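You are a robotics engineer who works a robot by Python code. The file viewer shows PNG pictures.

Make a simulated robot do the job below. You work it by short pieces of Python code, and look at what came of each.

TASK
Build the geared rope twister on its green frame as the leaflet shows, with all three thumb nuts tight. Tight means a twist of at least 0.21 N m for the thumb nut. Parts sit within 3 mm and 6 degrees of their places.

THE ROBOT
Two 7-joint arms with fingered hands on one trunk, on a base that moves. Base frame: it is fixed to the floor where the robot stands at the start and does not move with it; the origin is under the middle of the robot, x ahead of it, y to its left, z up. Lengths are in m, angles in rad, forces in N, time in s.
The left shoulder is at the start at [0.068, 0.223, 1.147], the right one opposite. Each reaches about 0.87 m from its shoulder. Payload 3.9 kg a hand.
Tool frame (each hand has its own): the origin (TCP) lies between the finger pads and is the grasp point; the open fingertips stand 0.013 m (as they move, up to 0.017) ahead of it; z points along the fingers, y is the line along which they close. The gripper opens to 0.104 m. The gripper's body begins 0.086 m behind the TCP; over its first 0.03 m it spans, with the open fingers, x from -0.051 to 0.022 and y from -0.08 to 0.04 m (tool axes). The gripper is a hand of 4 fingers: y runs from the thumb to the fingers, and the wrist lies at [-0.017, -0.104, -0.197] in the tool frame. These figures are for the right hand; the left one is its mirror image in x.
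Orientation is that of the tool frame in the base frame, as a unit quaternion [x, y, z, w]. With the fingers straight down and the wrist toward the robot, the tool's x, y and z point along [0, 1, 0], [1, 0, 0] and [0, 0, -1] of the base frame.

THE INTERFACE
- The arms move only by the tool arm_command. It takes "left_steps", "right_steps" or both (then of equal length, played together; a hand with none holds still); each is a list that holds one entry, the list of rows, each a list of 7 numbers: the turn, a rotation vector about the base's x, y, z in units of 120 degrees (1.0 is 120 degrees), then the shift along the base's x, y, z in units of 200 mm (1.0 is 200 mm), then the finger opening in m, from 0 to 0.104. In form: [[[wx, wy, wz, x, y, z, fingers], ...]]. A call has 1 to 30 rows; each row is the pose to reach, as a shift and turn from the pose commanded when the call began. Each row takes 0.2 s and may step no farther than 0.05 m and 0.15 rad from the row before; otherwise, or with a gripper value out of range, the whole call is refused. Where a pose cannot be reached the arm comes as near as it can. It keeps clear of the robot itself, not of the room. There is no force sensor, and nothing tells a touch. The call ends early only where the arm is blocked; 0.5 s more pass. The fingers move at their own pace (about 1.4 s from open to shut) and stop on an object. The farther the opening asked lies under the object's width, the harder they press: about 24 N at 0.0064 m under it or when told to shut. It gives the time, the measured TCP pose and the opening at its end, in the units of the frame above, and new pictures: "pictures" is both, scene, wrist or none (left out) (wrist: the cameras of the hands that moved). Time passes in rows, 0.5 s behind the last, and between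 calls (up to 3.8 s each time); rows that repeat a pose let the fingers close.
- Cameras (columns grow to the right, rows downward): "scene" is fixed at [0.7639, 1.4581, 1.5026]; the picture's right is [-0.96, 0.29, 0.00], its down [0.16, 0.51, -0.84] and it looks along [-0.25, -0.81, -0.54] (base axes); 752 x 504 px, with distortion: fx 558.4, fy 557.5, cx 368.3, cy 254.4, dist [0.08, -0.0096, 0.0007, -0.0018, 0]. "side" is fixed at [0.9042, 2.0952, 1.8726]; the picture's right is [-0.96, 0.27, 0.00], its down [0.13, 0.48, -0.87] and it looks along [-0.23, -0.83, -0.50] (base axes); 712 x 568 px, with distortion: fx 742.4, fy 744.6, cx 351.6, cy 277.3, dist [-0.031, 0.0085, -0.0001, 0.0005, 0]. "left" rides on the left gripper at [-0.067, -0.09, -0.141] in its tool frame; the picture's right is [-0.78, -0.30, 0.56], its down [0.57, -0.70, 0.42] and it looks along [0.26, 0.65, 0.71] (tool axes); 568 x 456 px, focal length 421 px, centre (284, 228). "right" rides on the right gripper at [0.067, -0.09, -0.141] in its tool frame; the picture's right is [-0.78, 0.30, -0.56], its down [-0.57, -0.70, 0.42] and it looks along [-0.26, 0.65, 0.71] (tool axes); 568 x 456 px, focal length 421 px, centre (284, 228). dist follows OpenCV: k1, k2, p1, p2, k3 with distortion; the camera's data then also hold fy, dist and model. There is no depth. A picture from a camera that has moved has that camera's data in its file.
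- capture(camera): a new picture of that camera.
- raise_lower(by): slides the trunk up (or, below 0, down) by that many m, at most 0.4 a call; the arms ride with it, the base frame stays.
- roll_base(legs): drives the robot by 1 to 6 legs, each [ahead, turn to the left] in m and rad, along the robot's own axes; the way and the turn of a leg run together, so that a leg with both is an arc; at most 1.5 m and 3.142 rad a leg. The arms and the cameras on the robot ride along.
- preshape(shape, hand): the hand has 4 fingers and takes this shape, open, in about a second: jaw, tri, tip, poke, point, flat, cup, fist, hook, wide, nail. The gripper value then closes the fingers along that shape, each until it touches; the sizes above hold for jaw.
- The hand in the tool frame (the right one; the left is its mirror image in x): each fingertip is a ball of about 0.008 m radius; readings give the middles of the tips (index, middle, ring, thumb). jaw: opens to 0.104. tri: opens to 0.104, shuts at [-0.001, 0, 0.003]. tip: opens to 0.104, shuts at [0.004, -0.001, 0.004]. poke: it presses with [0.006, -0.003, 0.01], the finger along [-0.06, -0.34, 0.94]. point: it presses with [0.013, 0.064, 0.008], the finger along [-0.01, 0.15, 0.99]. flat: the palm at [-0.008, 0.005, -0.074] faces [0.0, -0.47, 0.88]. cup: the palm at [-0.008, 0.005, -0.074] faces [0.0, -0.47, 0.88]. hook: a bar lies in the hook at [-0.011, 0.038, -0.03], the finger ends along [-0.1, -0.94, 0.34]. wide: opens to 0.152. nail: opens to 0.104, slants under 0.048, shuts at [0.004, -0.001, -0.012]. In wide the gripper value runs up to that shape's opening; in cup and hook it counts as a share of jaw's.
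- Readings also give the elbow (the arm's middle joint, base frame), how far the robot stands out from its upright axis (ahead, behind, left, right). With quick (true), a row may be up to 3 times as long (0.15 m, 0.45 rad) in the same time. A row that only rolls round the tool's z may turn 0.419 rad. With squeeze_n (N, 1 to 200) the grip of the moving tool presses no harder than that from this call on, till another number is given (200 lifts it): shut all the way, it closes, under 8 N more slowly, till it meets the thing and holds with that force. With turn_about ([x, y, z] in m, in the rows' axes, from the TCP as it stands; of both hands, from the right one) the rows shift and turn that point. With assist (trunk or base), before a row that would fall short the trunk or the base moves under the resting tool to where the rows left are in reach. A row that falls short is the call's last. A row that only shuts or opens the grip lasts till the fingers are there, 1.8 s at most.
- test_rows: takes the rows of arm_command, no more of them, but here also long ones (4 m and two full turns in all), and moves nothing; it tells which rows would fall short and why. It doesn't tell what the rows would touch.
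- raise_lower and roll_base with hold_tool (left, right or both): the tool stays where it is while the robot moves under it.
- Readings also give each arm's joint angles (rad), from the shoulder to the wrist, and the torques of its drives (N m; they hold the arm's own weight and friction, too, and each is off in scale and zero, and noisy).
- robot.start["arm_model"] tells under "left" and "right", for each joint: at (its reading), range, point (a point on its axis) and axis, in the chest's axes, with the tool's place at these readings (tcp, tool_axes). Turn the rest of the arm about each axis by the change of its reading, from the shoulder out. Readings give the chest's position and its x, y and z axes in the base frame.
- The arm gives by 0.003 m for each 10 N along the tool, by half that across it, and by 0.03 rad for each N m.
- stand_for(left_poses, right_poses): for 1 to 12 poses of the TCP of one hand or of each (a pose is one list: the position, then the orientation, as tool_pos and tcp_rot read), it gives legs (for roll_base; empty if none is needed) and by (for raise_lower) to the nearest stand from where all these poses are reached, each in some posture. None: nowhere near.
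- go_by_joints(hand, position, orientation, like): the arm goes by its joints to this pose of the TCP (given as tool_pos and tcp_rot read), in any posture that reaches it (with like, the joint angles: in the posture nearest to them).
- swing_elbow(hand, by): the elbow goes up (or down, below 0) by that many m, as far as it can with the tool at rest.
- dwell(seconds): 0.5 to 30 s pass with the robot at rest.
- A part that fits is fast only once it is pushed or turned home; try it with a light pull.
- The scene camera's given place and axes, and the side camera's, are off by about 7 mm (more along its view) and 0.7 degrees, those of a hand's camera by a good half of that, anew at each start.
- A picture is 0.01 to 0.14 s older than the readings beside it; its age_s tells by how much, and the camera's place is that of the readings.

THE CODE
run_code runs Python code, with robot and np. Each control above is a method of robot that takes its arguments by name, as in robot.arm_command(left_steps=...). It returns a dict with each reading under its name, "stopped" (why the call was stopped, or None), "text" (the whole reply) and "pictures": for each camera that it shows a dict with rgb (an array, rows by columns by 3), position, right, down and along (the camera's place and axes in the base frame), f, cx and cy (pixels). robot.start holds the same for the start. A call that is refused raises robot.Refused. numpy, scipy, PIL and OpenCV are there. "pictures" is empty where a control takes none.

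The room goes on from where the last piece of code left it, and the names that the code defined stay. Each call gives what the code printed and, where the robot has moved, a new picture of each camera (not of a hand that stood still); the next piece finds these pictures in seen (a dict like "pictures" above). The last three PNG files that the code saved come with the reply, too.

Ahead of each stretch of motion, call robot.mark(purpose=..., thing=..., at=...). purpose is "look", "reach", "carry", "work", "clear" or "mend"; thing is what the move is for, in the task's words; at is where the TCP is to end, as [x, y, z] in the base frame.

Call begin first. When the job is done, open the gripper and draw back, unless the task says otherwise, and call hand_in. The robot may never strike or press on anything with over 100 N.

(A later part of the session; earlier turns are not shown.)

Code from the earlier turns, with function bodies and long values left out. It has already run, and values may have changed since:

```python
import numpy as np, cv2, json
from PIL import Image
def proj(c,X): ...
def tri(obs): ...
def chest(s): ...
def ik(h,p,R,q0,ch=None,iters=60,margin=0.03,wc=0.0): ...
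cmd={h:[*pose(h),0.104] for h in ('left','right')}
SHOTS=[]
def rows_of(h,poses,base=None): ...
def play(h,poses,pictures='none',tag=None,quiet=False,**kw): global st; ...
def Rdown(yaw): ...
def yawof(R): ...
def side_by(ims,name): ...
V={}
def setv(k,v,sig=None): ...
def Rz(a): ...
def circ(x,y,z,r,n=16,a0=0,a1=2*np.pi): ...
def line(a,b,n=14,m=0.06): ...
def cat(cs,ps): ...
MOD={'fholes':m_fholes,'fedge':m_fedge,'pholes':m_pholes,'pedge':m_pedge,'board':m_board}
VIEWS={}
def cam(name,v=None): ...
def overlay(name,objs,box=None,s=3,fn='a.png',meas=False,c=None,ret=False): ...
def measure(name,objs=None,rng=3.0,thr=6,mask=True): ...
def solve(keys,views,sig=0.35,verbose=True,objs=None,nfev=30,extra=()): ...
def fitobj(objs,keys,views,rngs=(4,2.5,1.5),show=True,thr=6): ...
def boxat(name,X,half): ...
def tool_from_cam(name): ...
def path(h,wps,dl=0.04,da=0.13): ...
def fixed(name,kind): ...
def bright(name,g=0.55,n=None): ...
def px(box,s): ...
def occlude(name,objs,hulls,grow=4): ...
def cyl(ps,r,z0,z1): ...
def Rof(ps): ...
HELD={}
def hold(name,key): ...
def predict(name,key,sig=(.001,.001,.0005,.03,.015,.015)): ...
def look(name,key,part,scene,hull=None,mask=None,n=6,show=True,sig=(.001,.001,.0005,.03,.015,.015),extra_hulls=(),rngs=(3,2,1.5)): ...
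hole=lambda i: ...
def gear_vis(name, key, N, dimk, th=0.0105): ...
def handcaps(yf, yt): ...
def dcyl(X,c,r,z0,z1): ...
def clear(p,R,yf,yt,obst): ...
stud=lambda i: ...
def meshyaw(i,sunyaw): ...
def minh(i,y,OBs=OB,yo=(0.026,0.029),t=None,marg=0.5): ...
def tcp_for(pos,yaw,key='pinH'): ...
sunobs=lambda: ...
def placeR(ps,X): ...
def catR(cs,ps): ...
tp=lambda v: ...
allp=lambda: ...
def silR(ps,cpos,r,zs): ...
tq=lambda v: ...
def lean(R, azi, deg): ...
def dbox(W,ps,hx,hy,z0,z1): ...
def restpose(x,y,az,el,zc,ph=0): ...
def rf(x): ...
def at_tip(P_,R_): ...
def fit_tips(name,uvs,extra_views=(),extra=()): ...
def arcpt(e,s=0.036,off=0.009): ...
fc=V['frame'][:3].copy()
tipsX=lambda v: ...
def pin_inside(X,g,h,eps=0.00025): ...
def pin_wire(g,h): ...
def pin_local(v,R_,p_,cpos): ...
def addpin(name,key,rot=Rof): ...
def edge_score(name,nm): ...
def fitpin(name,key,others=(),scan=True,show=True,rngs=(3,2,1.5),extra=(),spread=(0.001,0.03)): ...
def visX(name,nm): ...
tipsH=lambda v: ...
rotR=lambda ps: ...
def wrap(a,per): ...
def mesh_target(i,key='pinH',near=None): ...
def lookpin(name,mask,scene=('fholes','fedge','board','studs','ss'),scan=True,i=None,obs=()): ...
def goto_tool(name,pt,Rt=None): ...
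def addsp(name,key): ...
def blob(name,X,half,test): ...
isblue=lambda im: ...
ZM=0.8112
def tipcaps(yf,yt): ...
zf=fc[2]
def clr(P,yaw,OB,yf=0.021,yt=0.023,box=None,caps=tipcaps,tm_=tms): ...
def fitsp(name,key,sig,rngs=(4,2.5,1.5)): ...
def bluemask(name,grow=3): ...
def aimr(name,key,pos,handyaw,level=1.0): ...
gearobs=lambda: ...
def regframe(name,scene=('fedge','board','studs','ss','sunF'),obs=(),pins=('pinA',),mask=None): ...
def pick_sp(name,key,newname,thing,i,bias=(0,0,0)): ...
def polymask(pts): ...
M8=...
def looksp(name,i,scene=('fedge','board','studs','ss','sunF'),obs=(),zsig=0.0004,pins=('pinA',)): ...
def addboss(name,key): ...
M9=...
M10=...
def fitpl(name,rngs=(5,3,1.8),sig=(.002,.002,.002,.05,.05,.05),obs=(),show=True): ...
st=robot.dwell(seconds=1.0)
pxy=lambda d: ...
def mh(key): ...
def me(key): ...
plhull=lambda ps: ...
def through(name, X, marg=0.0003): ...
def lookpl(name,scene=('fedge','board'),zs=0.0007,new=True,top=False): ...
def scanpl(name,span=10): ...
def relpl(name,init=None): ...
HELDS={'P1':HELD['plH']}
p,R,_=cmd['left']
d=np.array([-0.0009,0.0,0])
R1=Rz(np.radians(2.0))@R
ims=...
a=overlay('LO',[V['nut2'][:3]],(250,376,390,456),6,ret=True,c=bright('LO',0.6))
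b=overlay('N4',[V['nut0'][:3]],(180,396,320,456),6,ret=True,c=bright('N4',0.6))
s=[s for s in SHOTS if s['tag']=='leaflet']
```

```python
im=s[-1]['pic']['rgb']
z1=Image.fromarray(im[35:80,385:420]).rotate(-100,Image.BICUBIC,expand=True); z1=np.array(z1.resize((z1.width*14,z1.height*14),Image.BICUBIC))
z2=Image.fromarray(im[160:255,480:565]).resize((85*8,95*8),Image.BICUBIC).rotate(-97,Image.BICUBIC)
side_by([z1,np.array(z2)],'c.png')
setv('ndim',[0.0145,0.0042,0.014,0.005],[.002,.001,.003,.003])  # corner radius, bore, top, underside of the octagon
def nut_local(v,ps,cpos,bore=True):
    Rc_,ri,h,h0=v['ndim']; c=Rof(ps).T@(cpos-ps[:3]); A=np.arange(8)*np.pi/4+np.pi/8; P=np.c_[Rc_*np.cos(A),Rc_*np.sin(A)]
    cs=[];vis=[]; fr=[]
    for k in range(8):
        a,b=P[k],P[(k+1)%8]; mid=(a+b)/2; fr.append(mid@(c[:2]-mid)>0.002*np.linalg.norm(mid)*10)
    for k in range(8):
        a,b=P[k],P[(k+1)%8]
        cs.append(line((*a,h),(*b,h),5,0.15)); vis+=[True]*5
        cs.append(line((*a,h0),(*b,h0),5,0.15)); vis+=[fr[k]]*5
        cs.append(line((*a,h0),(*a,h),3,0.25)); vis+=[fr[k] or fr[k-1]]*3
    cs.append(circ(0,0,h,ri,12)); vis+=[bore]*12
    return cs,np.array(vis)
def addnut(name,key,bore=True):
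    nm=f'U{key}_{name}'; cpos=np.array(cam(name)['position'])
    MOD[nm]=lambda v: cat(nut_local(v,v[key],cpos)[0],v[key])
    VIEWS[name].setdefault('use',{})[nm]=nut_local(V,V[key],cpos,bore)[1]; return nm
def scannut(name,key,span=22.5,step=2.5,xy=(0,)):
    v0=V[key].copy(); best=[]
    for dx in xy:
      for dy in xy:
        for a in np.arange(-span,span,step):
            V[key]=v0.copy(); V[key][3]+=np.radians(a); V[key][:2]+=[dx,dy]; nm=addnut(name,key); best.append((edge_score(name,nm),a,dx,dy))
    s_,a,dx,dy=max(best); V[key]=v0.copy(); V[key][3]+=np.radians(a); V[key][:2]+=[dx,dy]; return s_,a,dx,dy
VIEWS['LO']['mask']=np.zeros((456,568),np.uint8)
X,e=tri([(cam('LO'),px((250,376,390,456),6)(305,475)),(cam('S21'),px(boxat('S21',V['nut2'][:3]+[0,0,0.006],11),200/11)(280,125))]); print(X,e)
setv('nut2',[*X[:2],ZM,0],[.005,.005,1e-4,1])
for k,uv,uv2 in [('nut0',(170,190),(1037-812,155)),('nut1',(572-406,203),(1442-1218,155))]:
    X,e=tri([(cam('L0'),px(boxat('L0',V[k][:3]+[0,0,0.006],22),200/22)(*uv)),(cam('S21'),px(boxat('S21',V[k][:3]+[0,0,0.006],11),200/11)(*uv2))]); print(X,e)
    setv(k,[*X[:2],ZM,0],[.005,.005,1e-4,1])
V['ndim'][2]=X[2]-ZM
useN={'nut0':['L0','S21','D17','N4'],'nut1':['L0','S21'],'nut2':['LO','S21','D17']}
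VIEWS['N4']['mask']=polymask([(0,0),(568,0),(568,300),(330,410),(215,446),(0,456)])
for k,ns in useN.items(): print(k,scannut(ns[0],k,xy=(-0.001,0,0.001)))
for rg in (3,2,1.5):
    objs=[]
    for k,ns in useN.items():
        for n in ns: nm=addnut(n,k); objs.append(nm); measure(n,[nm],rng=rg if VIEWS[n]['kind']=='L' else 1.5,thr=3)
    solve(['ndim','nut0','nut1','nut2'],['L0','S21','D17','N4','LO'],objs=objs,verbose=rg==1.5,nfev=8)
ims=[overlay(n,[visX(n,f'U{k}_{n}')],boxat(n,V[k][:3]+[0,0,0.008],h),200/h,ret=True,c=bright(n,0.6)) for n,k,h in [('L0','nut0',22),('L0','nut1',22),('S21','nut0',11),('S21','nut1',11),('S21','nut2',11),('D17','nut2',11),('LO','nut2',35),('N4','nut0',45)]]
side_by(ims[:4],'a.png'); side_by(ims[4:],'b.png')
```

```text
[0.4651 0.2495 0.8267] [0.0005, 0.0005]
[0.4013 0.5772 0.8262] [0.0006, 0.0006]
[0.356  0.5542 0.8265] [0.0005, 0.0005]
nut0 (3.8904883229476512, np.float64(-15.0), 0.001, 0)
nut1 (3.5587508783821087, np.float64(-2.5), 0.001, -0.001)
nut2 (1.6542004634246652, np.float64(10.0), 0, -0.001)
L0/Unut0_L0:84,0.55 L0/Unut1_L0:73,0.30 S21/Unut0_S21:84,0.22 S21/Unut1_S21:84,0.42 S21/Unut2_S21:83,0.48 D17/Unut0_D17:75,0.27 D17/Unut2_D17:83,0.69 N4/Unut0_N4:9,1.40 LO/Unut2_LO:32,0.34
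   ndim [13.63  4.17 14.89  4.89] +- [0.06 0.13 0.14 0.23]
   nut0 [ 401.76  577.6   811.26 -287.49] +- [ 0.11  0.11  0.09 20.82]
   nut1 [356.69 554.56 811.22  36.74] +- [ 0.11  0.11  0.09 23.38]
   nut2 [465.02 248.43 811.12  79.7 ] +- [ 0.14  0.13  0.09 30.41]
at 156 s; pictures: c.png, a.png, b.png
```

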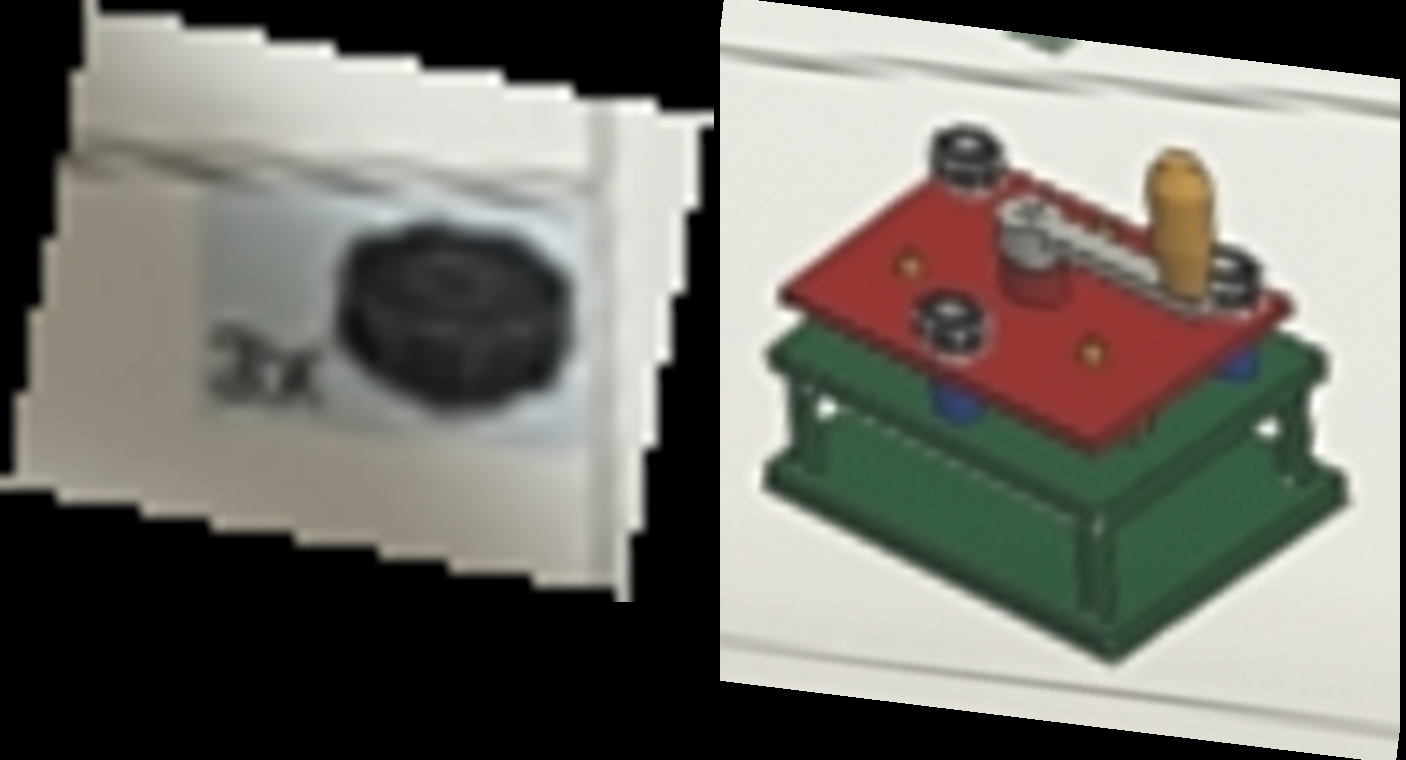

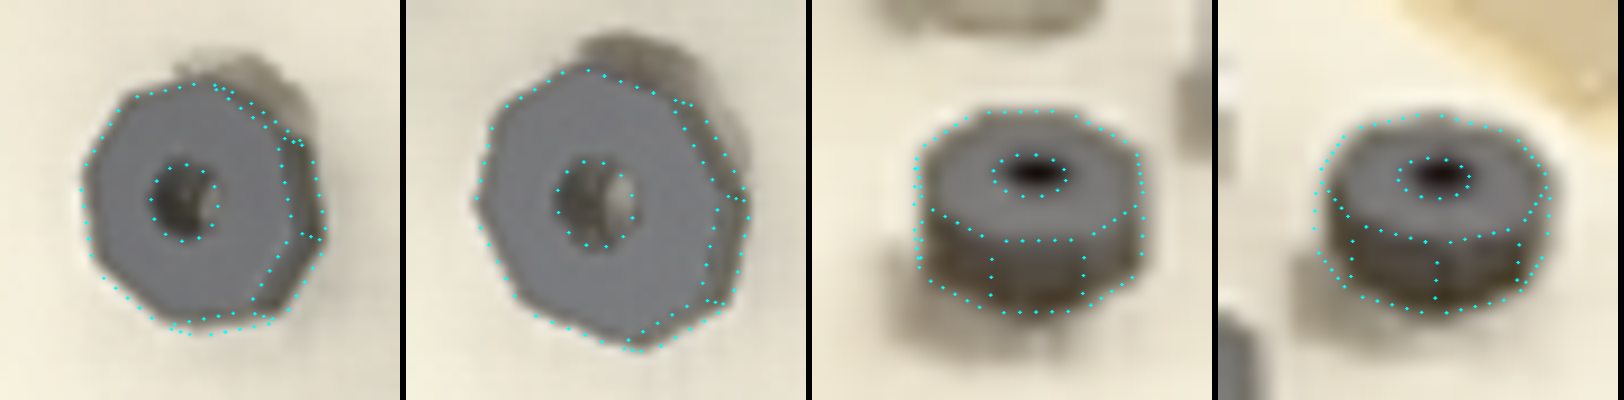

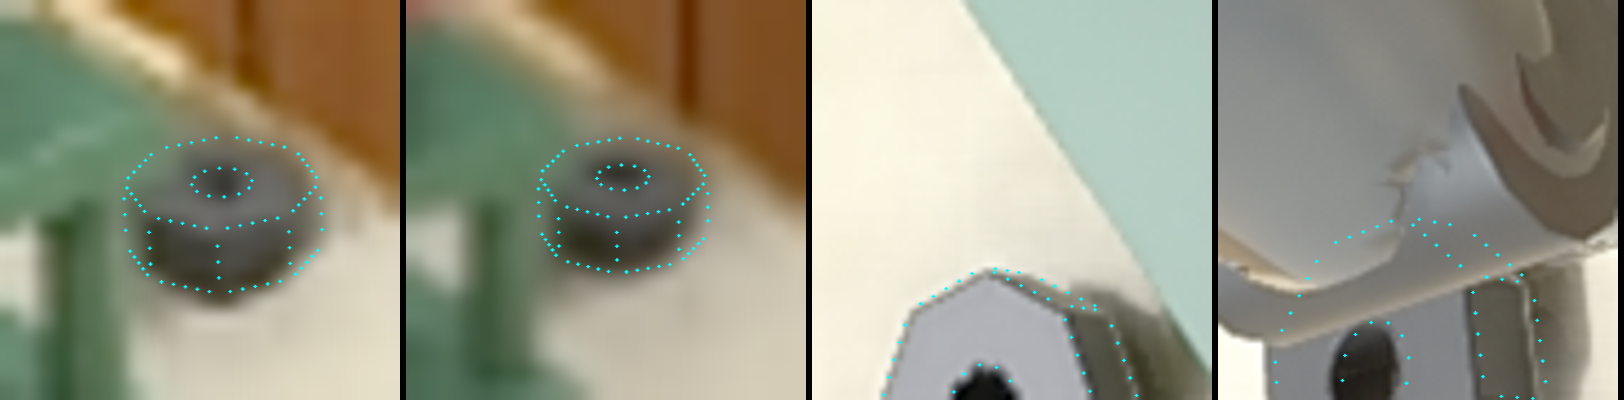

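```python
cp0,cR0=chest(st); q0=np.array(st['left_joint angles'])
def sweep(P,dz,step=10):
    ch=(cp0+[0,0,dz],cR0); q,e=ik('left',P,Rdown(0),q0,ch,wc=0.0); out={0:q}
    for sg in (1,-1):
        qq=q.copy()
        for y in range(sg*step,sg*271,sg*step):
            qq,e=ik('left',P,Rdown(y),qq,ch)
            if e>3e-4: break
            out[y]=qq
    return out
for dz in (0,0.06,0.10,0.15,0.2):
    print('dz',dz,[(n,min(o),max(o)) for n,o in [(n,sweep(P,dz)) for n,P in [('N',stud(0)+[0,0,0.045]),('F',stud(1)+[0,0,0.045]),('L',stud(2)+[0,0,0.045]),('n2',V['nut2'][:3]+[0,0,0.014]),('n2up',V['nut2'][:3]+[0,0,0.125]),('n0',V['nut0'][:3]+[0,0,0.014]),('n1',V['nut1'][:3]+[0,0,0.014])]]])
o=sweep(stud(0)+[0,0,0.045],0.10)
for y in sorted(o)[::3]: print(y,o[y].round(2))
print(st["left joints allow a turn about the tool's z of"])
```

```text
dz 0 [('N', -220, 80), ('F', -130, 140), ('L', -200, 190), ('n2', -230, 100), ('n2up', -230, 80), ('n0', -170, 220), ('n1', -180, 240)]
dz 0.06 [('N', -220, 90), ('F', -120, 140), ('L', -200, 190), ('n2', -240, 110), ('n2up', -230, 90), ('n0', -160, 220), ('n1', -170, 230)]
dz 0.1 [('N', -220, 100), ('F', -110, 130), ('L', -200, 190), ('n2', -240, 130), ('n2up', -230, 100), ('n0', -160, 210), ('n1', -170, 230)]
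dz 0.15 [('N', -220, 120), ('F', -100, 120), ('L', -200, 180), ('n2', -230, 180), ('n2up', -240, 110), ('n0', -80, 200), ('n1', -170, 220)]
dz 0.2 [('N', -210, 170), ('F', -90, 110), ('L', -150, 170), ('n2', -230, 180), ('n2up', -240, 120), ('n0', -60, 170), ('n1', -150, 210)]
-220 [ 1.14  0.73 -1.3   1.43  1.5  -1.98 -2.89]
-190 [ 1.07  0.7  -1.13  1.27  1.65 -1.98 -2.52]
-160 [ 0.88  0.67 -0.77  1.25  1.6  -1.98 -2.1 ]
-130 [ 0.65  0.58 -0.38  1.37  1.42 -1.93 -1.68]
-100 [ 0.46  0.59 -0.23  1.58  1.33 -1.72 -1.24]
-70 [ 0.28  0.54 -0.15  1.81  1.1  -1.51 -0.79]
-40 [ 0.13  0.43 -0.15  1.97  0.69 -1.38 -0.31]
-10 [ 0.06  0.26 -0.22  2.02  0.19 -1.37  0.17]
20 [ 0.07  0.09 -0.28  1.94 -0.28 -1.47  0.63]
50 [ 0.16 -0.06 -0.28  1.77 -0.61 -1.65  1.06]
80 [ 0.32 -0.18 -0.18  1.54 -0.79 -1.87  1.48]
[3.665, -1.571]
at 156 s; pictures: none, as the robot has not moved
```

```python
p,R,_=cmd['left']
robot.mark(purpose='clear',thing='red plate',at=[float(x) for x in p+[0,0,0.1]])
r=play('left',path('left',[(p,R,0.036,1)]))
z0=chest(st)[0][2]; st=robot.raise_lower(by=0.10); print(chest(st)[0][2]-z0,st['left_tool_pos'],st['stopped'])
cmd['left'][0]=p+[0,0,0.10]
if 'right' in cmd: cmd['right'][0]=cmd['right'][0]+[0,0,0.1]
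def fullhand(g):
    X,rs=handcaps(g/2+0.008,g/2+0.010)
    E=[((-0.014,0.045,-0.095),0.014),((0.038,0.03,-0.095),0.014),((-0.067,-0.09,-0.141),0.03),((0.01,-0.03,-0.13),0.04),((0.017,-0.104,-0.197),0.055)]
    return np.vstack([X,[e[0] for e in E]]),np.r_[rs,[e[1] for e in E]]
def frame_clear(q,Q,g,nuts=()):
    X,rs=fullhand(g); W=q+X@Q.T
    o={'frame':dbox(W,V['frame'],0.075,0.075,0.81,zf),'plate':dbox(W,V['frame'],0.068,0.068,zf+0.018,zf+0.024),'boss':dcyl(W,fc,0.012,zf,zf+0.0385),'shaft':dcyl(W,fc,0.005,zf,zf+0.056)}
    for i in range(3):
        o[f's{i}']=dcyl(W,stud(i),0.014 if i in nuts else 0.004,zf,zf+0.0403); o[f'p{i}']=dcyl(W,hole(i),0.004,zf,zf+0.0325)
    o={k:round(float((v-rs).min()*1000),1) for k,v in o.items()}; return o
mn=lambda o,skip=():min(((v,k) for k,v in o.items() if k not in skip))
tmn=np.array([0.0,-0.0003,0.014])
R3=Rdown(np.degrees(V['nut2'][3])+90); g3=V['nut2'][:3]-R3@tmn; hov=g3+[0,0,0.012]; print(yawof(R3))
B=[(np.array([0.50,0.25,0.985]),Rdown(60),0.04),(hov+[-0.006,-0.002,0.095],Rdown(88),0.042),(hov+[-0.003,-0.001,0.05],R3,0.042,1),(hov+[0,0,0.018],R3,0.042,1),(hov,R3,0.042,1)]
poses=path('left',B,0.045,0.14)
print([mn(frame_clear(*q)) for q in poses],mn(frame_clear(g3,R3,0.042)))
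print(robot.test_rows(left_steps=rows_of('left',poses+[(g3,R3,0.04)]))['text'][:300])
fixed('S22','S'); fixed('D18','D')
side_by([overlay(n,[],boxat(n,fc+[0,0,0.01],48),8,ret=True,c=bright(n,0.8)) for n in ['S22','D18']],'c.png')
```

```text
t=157.8 left pos [0.5777 0.2676 0.9118] err [-0.1216  0.1679  0.2355] rot err [ 0.006   0.0013 -0.0042] gap 0.0375 stopped None
   q [ 0.265  0.3   -0.056  2.023  0.206 -1.58   0.257] tau [12.    2.55  3.4   6.47 -0.71  0.7   0.  ] chest [0.0002, 0.0005, 1.1686]
0.09909999999999997 [0.5786, 0.2672, 1.0113] None
94.56654749378366
[(69.0, 'shaft'), (64.7, 'shaft'), (61.1, 'shaft'), (57.9, 'shaft'), (56.3, 'shaft'), (56.6, 'shaft'), (59.3, 'shaft'), (64.1, 'shaft'), (57.3, 'p1'), (49.8, 'plate'), (39.7, 'plate'), (35.3, 'plate'), (15.8, 'plate'), (4.9, 'frame'), (2.0, 'frame')] (2.0, 'frame')
every row is in reach
left fingertips at the last pose, as now bent (base frame): [[0.472, 0.275, 0.821], [0.452, 0.274, 0.821], [0.435, 0.239, 0.88], [0.467, 0.223, 0.822]]
at 160 s; pictures: scene, right, left, side, c.png
```

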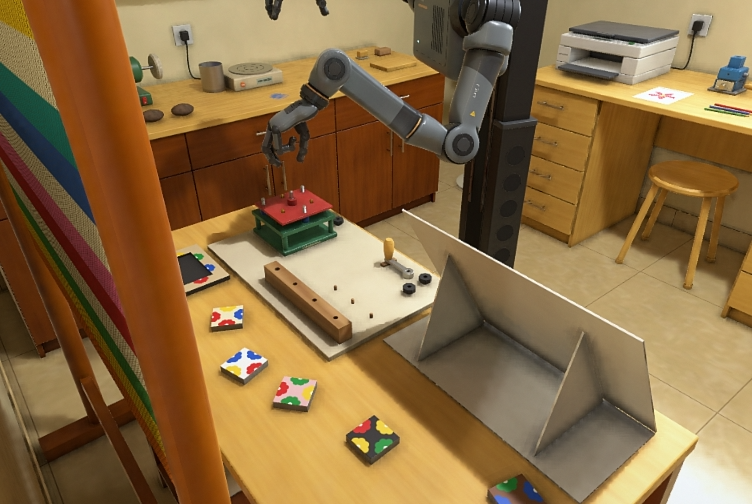

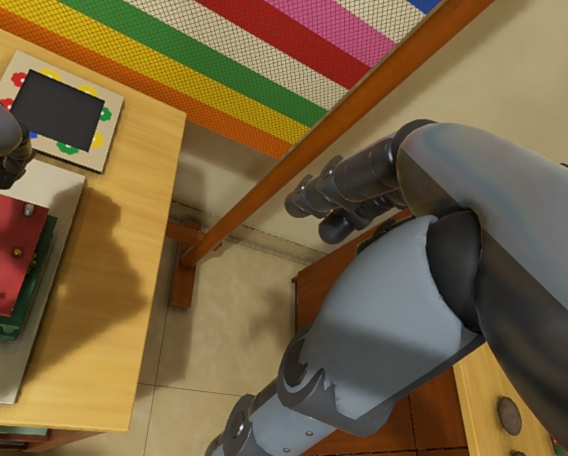

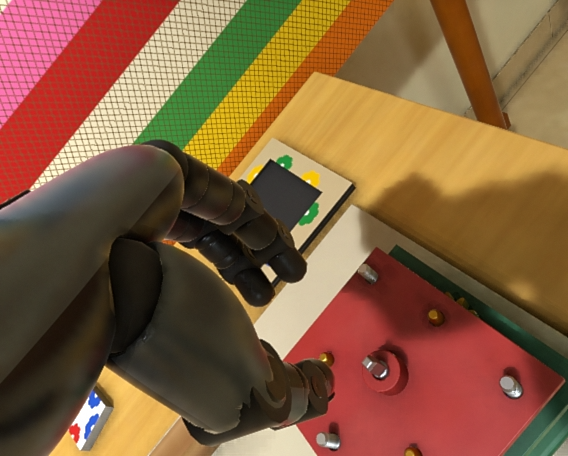

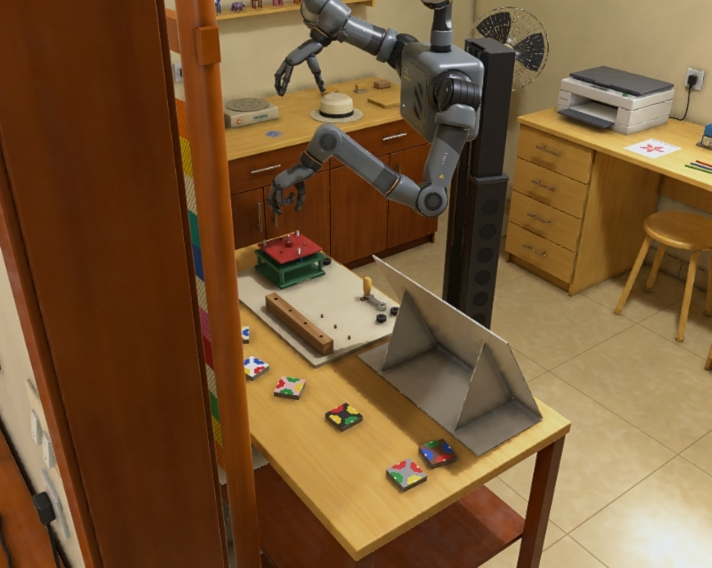

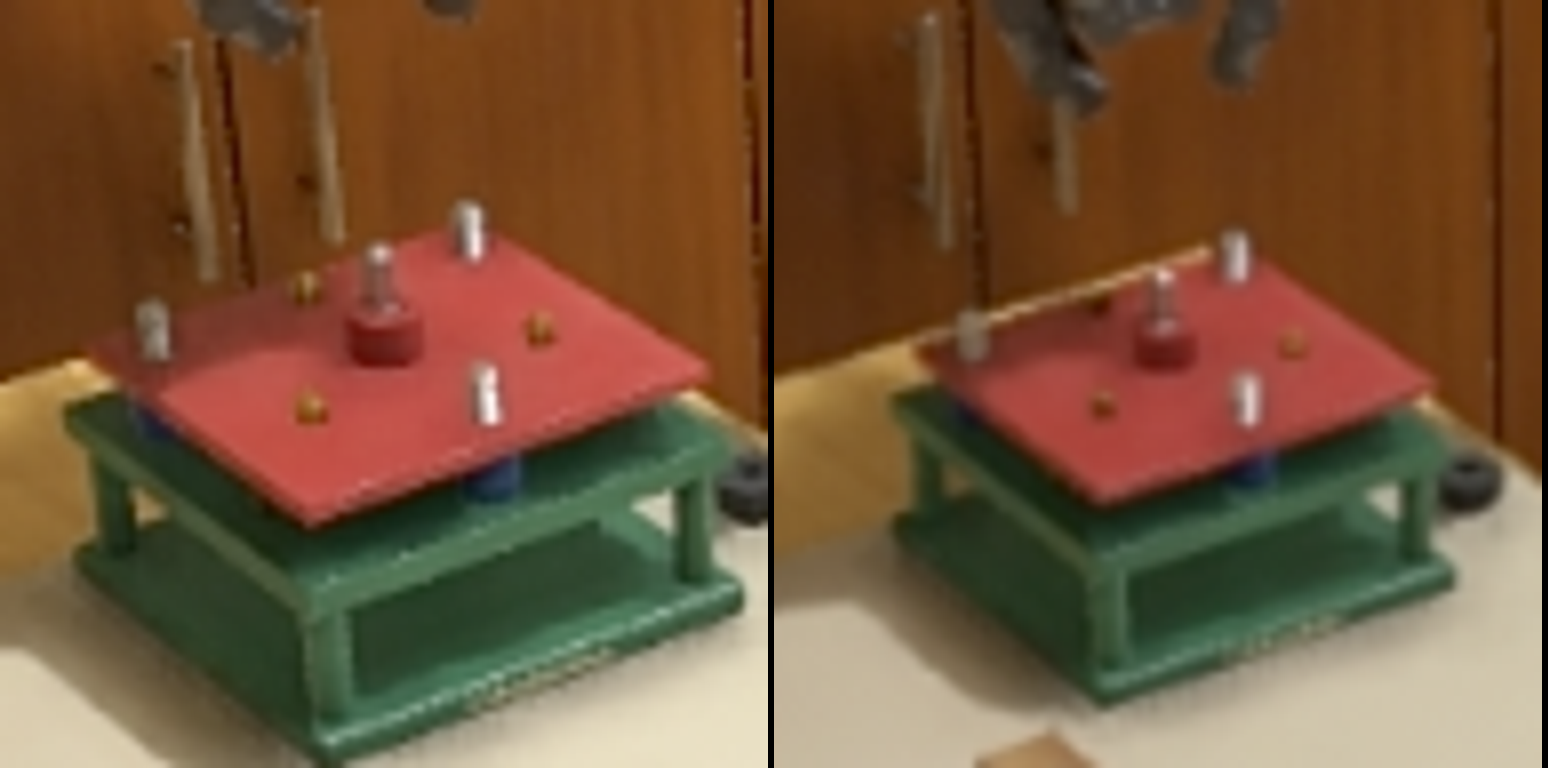

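```python
look('P3',None,None,[],None,M9)
setv('plS',np.r_[fc+[0,0,0.024],V['frame'][3],0,0],[.001,.001,.001,.01,.005,.005])
MOD['Sedge']=me('plS'); MOD['Sholes']=mh('plS')
MOD['pintops']=lambda v: cat([circ(x,y,0.0325,0.0024,12) for x,y in pxy(0.045)],v['frame'])
upobs=lambda:[cyl(np.r_[stud(i),0],0.004,0.024,0.04) for i in range(3)]+[cyl(np.r_[hole(i),0],0.004,0.024,0.032) for i in range(3)]+[cyl(np.r_[fc,0],0.012,0.024,0.038),cyl(np.r_[fc,0],0.005,0.03,0.056)]
occlude('P3',['fedge'],[plhull(V['plS'])]+upobs()+gearobs(),3); occlude('P3',['board'],[plhull(V['plS'])]); occlude('P3',['Sedge'],upobs(),3)
fitobj(['stop2','board','fedge'],['d_P3'],['P3'],(4,2,1.5),True,thr=3)
b=addboss('P3','plS'); occlude('P3',[b],[cyl(np.r_[fc,0],0.005,0.039,0.056)],2)
fitobj(['Sedge',b],['plS'],['P3'],(3,2,1.5),True,thr=3); print((V['plS'][:3]-fc)*1000,np.degrees(V['plS'][3]-V['frame'][3]))
overlay('P3',[visX('P3','Sedge'),visX('P3',b),'stop2','pintops',visX('P3','fedge')],(270,220,568,456),4.2,'a.png',c=bright('P3',0.8))
R3=Rdown(99); g3=V['nut2'][:3]-R3@tmn; hov=g3+[0,0,0.014]
B=[(np.array([0.50,0.25,0.985]),Rdown(60),0.04),(hov+[-0.006,-0.002,0.095],Rdown(90),0.042),(hov+[-0.004,-0.001,0.05],R3,0.042,1),(hov+[-0.001,0,0.018],R3,0.042,1),(hov,R3,0.042,1)]
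poses=path('left',B,0.045,0.14)
t=robot.test_rows(left_steps=rows_of('left',poses+[(g3,R3,0.04)]))['text']; print(t[:100],mn(frame_clear(g3,R3,0.042)))
if t.startswith('every'):
    robot.mark(purpose='reach',thing='thumb nut 1',at=[float(x) for x in g3])
    r=play('left',poses); look('P4',None,None,[],None,M9)
    overlay('P4',[visX('P4',addnut('P4','nut2')),'fedge'],None,2.2,'b.png',c=bright('P4',0.7))
```

```text
P3 tool [ 577.8861  267.1541 1010.819 ] err [ 0.0645 -0.278  -0.7455] rot [ 0.0053 -0.0013 -0.0057]
P3/stop2:58,0.16 P3/board:26,0.30 P3/fedge:27,0.39
   d_P3 [ 0.37  0.33 -0.6   2.17  1.53  0.79] +- [0.3  0.27 0.19 0.74 0.87 1.04]
P3/Sedge:41,0.12 P3/BplS_P3:41,0.37
   plS [  577.92   267.19   896.99 -2787.7      0.08    -1.7 ] +- [0.13 0.08 0.31 1.99 3.36 3.  ]
[-0.3612  0.2574 24.4124] 0.24811624531200002
left hand would fall short: row 12, 13 (row 12: the arm would meet the robot's body; short by 0.006  (6.0, 'frame')
at 160 s; pictures: scene, side, a.png
```

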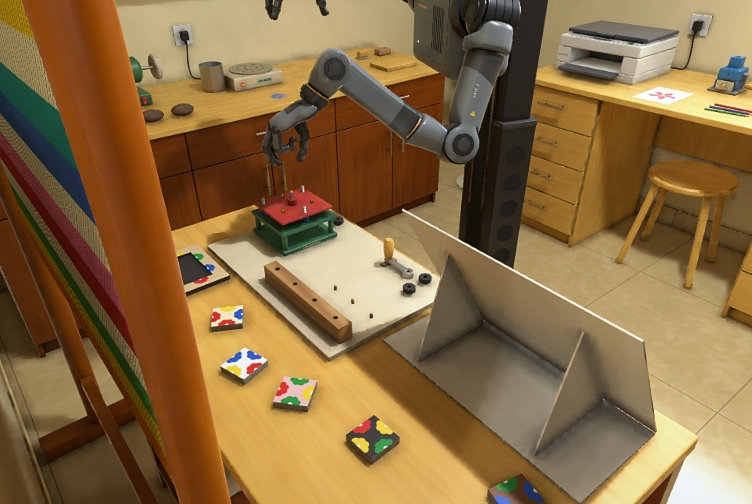

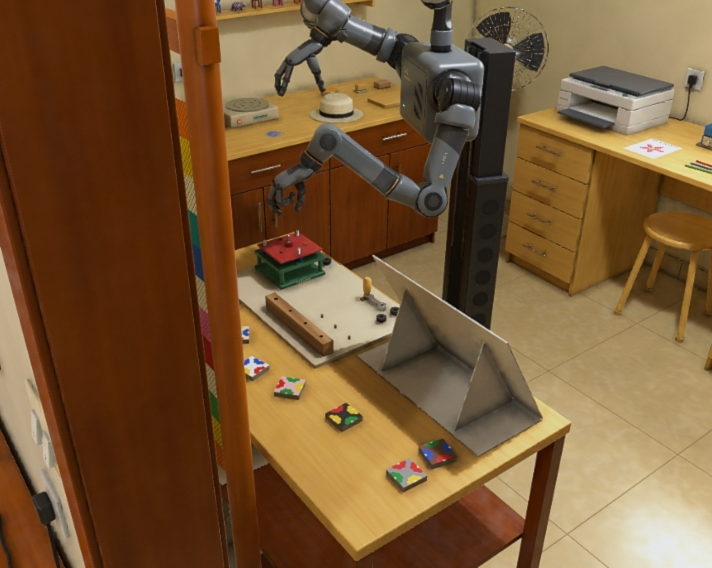

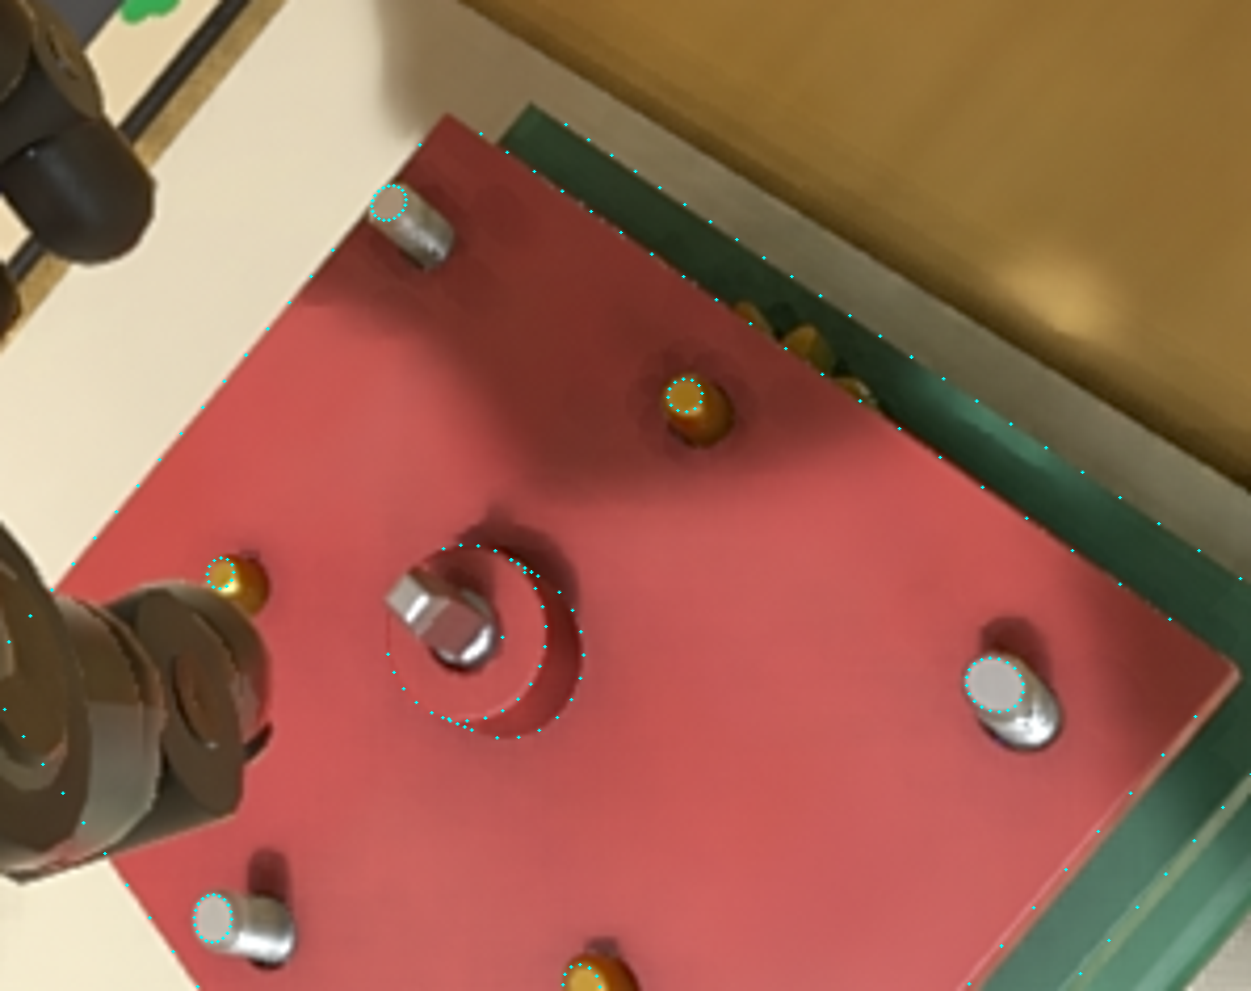

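```python
print(t[:600])
def trial(yaw):
    R3=Rdown(yaw); g3=V['nut2'][:3]-R3@tmn; hov=g3+[0,0,0.014]
    B=[(np.array([0.50,0.25,0.975]),Rdown(50),0.04),(hov+[-0.010,-0.002,0.085],Rdown(75),0.042),(hov+[-0.010,-0.002,0.05],Rdown(83),0.042,1),(hov+[-0.004,0,0.018],Rdown(yaw-6),0.042,1),(hov,R3,0.042,1)]
    poses=path('left',B,0.045,0.14)
    t=robot.test_rows(left_steps=rows_of('left',poses+[(g3,R3,0.04)]))['text']; print(yaw,t[:250].replace('\n',' | '),[mn(frame_clear(*q))[0] for q in poses[-4:]],mn(frame_clear(g3,R3,0.042)))
    return poses,g3,R3,t
for y in (95,97,99): trial(y)
```

```text
left hand would fall short: row 12, 13 (row 12: the arm would meet the robot's body; short by 0.006 m and 0.052 rad; another posture of the arm reaches the last pose; with assist the robot looks for a place from which the rows are in reach)
left fingertips at the last pose, as now bent (base frame): [[0.47, 0.276, 0.821], [0.45, 0.272, 0.821], [0.436, 0.237, 0.88], [0.469, 0.223, 0.822]]
95 every row is in reach | left fingertips at the last pose, as now bent (base frame): [[0.471, 0.275, 0.821], [0.451, 0.273, 0.821], [0.435, 0.239, 0.88], [0.467, 0.223, 0.822]] [28.9, 15.0, 4.7, 2.4] (2.4, 'frame')
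97 every row is in reach | left fingertips at the last pose, as now bent (base frame): [[0.47, 0.275, 0.821], [0.451, 0.273, 0.821], [0.436, 0.238, 0.88], [0.468, 0.223, 0.822]] [28.9, 15.0, 6.2, 4.2] (4.2, 'frame')
99 every row is in reach | left fingertips at the last pose, as now bent (base frame): [[0.47, 0.276, 0.821], [0.45, 0.272, 0.821], [0.436, 0.237, 0.88], [0.469, 0.223, 0.822]] [29.0, 15.0, 7.7, 6.0] (6.0, 'frame')
at 160 s; pictures: scene, side
```

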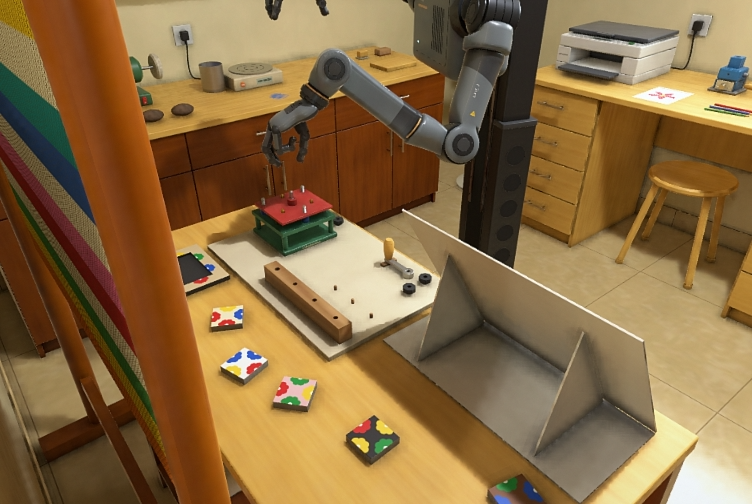

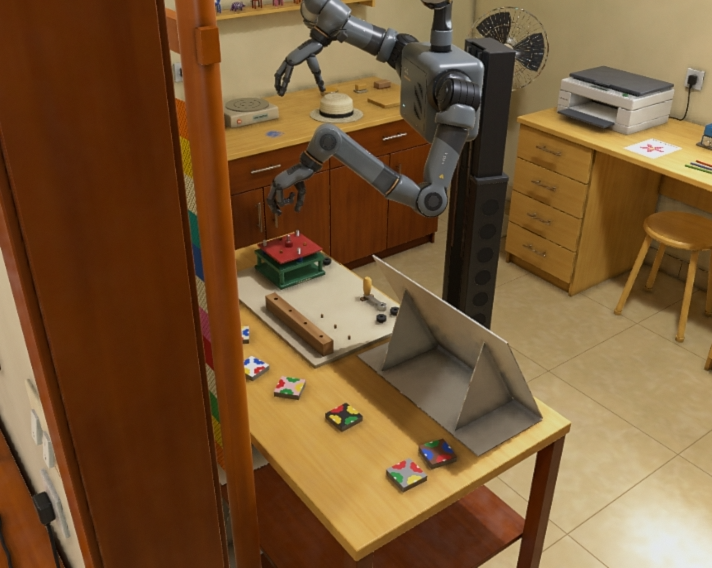

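```python
poses,g3,R3,t=trial(97)
robot.mark(purpose='reach',thing='thumb nut 1',at=[float(x) for x in g3])
r=play('left',poses); look('P4',None,None,[],None,M9)
setv('nut2',V['nut2'],[.003,.003,3e-4,1]); print(scannut('P4','nut2',xy=(-0.002,-0.001,0,0.001,0.002)))
def fitnut(name,key,rngs=(4,2.5,1.5),keys=(),bore=True,show=True):
    for rg in rngs:
        nm=addnut(name,key,bore); measure(name,[nm],rng=rg,thr=2); solve([key,*keys],[name],objs=[nm],verbose=show and rg==rngs[-1],nfev=8)
    hold(name,key); print('nut yaw',np.degrees(V[key][3]),'to hand',(np.degrees(V[key][3])-yawof(tool_from_cam(name)[1])+22.5)%45-22.5); return nm
nm=fitnut('P4','nut2')
overlay('P4',[visX('P4',nm)],boxat('P4',V['nut2'][:3]+[0,0,0.01],60),8,'a.png',c=bright('P4',0.6),meas=True)
```

```text
97 every row is in reach | left fingertips at the last pose, as now bent (base frame): [[0.47, 0.275, 0.821], [0.451, 0.273, 0.821], [0.436, 0.238, 0.88], [0.468, 0.223, 0.822]] [28.9, 15.0, 6.2, 4.2] (4.2, 'frame')
t=163.0 left pos [0.4641 0.2519 0.8395] err [-0.8871  3.1751  0.3806] rot err [ 0.0019  0.0021 -0.0041] gap 0.0418 stopped None
   q [ 0.091 -0.037 -0.29   1.616 -0.637 -1.944  1.841] tau [10.27 -2.41  0.76  6.78 -1.24 -0.11  0.04] chest [-0.0006, 0.0011, 1.2682]
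P4 tool [462.1686 250.329  838.7757] err [-2.8185  1.6041 -0.3437] rot [ 0.0006  0.0036 -0.0018]
(3.500173749462121, np.float64(-2.5), -0.001, 0)
P4/Unut2_P4:68,0.31
   nut2 [464.17 248.28 811.16  39.69] +- [ 0.13  0.14  0.26 13.09]
in hand [-1.8396 -2.3006 27.6079]
nut yaw 2.2741001802656275 to hand -4.622388391234978
at 163 s; pictures: scene, left, side, a.png
```

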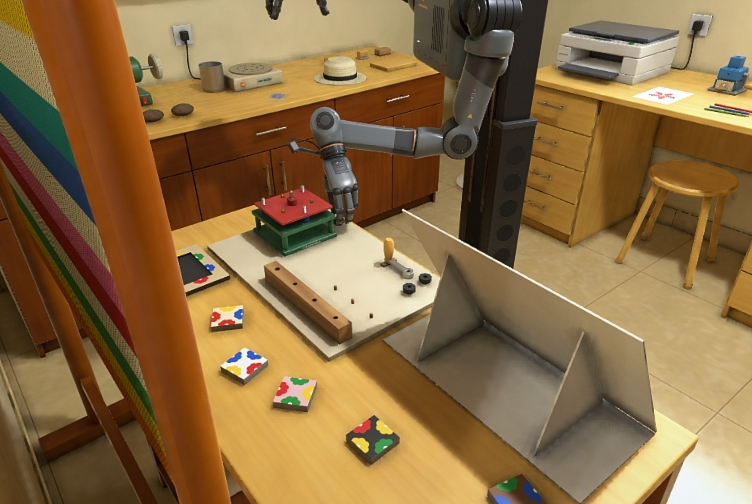

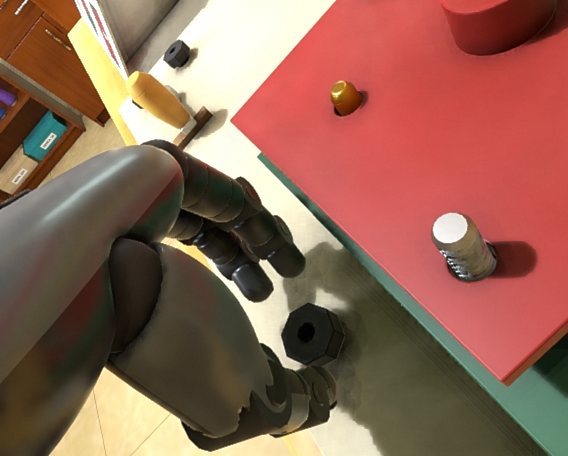

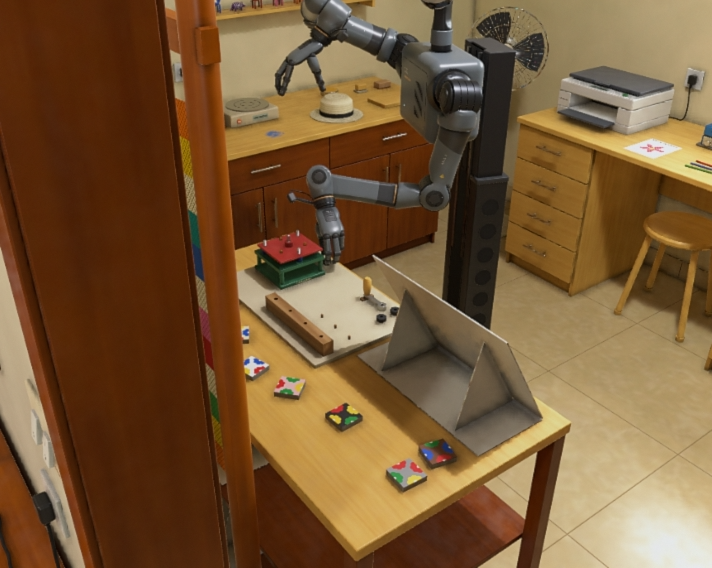

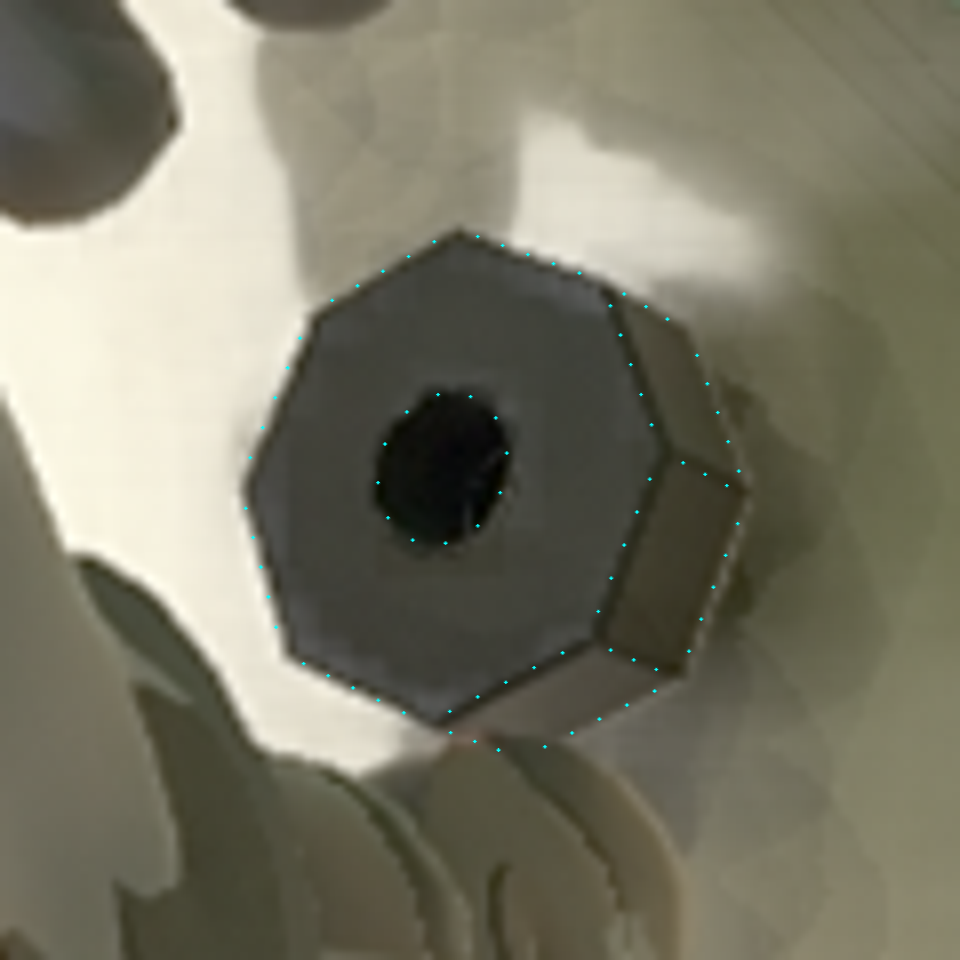

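```python
setv('ndim',V['ndim'],[.0005,.0005,1e-5,.001]); setv('nut2',V['nut2'],[.003,.003,2e-4,1]); nm=fitnut('P4','nut2',(2,1.5),keys=('ndim',))
tmn=np.array([0.0003,-0.0003,0.0142])
Rt=Rdown(95); pg,Rg=goto_tool('P4',V['nut2'][:3]-Rt@tmn,Rt)
r=play('left',path('left',[(pg+[0,0,0.005],Rg,0.038,1),(pg,Rg,0.034,1),(pg,Rg,0.0,1),(pg,Rg,0.0,3)]),squeeze_n=12); print(r['left_fingertips'])
robot.mark(purpose='carry',thing='thumb nut 1',at=[float(x) for x in stud(0)+[0,0,0.052]])
r=play('left',path('left',[(pg+[-0.001,0,0.006],Rg,0.0,1),(pg+[-0.004,-0.001,0.02],Rg,0.0,1)])); print(r['left_fingertips'])
look('P5',None,None,[],None,M10)
HELD['nutH']=(tmn,Rt.T@Rz(V['nut2'][3])); predict('P5','nutH',(.002,.002,.0004,.3,.06,.06))
overlay('P5',[visX('P5',addnut('P5','nutH'))],boxat('P5',V['nutH'][:3]+[0,0,0.01],60),8,'a.png',c=bright('P5',0.5))
```

```text
P4/Unut2_P4:69,0.31
   nut2 [464.19 248.3  811.16  44.54] +- [ 0.12  0.12  0.2  13.99]
   ndim [13.64  4.37 14.89  4.95] +- [0.07 0.1  0.01 0.24]
in hand [-1.8622 -2.2855 27.6066]
nut yaw 2.5517934345114806 to hand -4.344695136989131
t=165.3 left pos [0.4673 0.2484 0.8264] err [0.0173 1.379  0.6959] rot err [ 0.0007  0.0036 -0.001 ] gap 0.0174 stopped None
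   q [ 0.086 -0.033 -0.3    1.587 -0.63  -1.901  1.847] tau [ 9.64 -2.35  0.39  7.19 -1.3  -0.05 -0.01] chest [-0.0002, 0.001, 1.2682]
[[-0.0073, 0.0164, 0.0044], [0.0111, 0.0167, 0.0033], [0.0308, -0.0073, -0.0604], [0.0006, -0.0185, 0.0025]]
t=166.2 left pos [0.4616 0.2467 0.846 ] err [-1.6827  0.679   0.2959] rot err [ 0.0008  0.0016 -0.003 ] gap 0.0176 stopped None
   q [ 0.08  -0.023 -0.316  1.655 -0.628 -1.957  1.824] tau [ 9.13 -1.96  0.41  7.19 -1.33 -0.1  -0.02] chest [-0.0004, 0.0008, 1.2684]
[[-0.0073, 0.0164, 0.0044], [0.0111, 0.0167, 0.0033], [0.0296, -0.0046, -0.0647], [0.0006, -0.0185, 0.0025]]
P5 tool [460.9964 246.1525 846.6288] err [-2.2863  0.1315  0.9246] rot [ 0.0015  0.0026 -0.001 ]
at 166 s; pictures: scene, left, side, a.png
```

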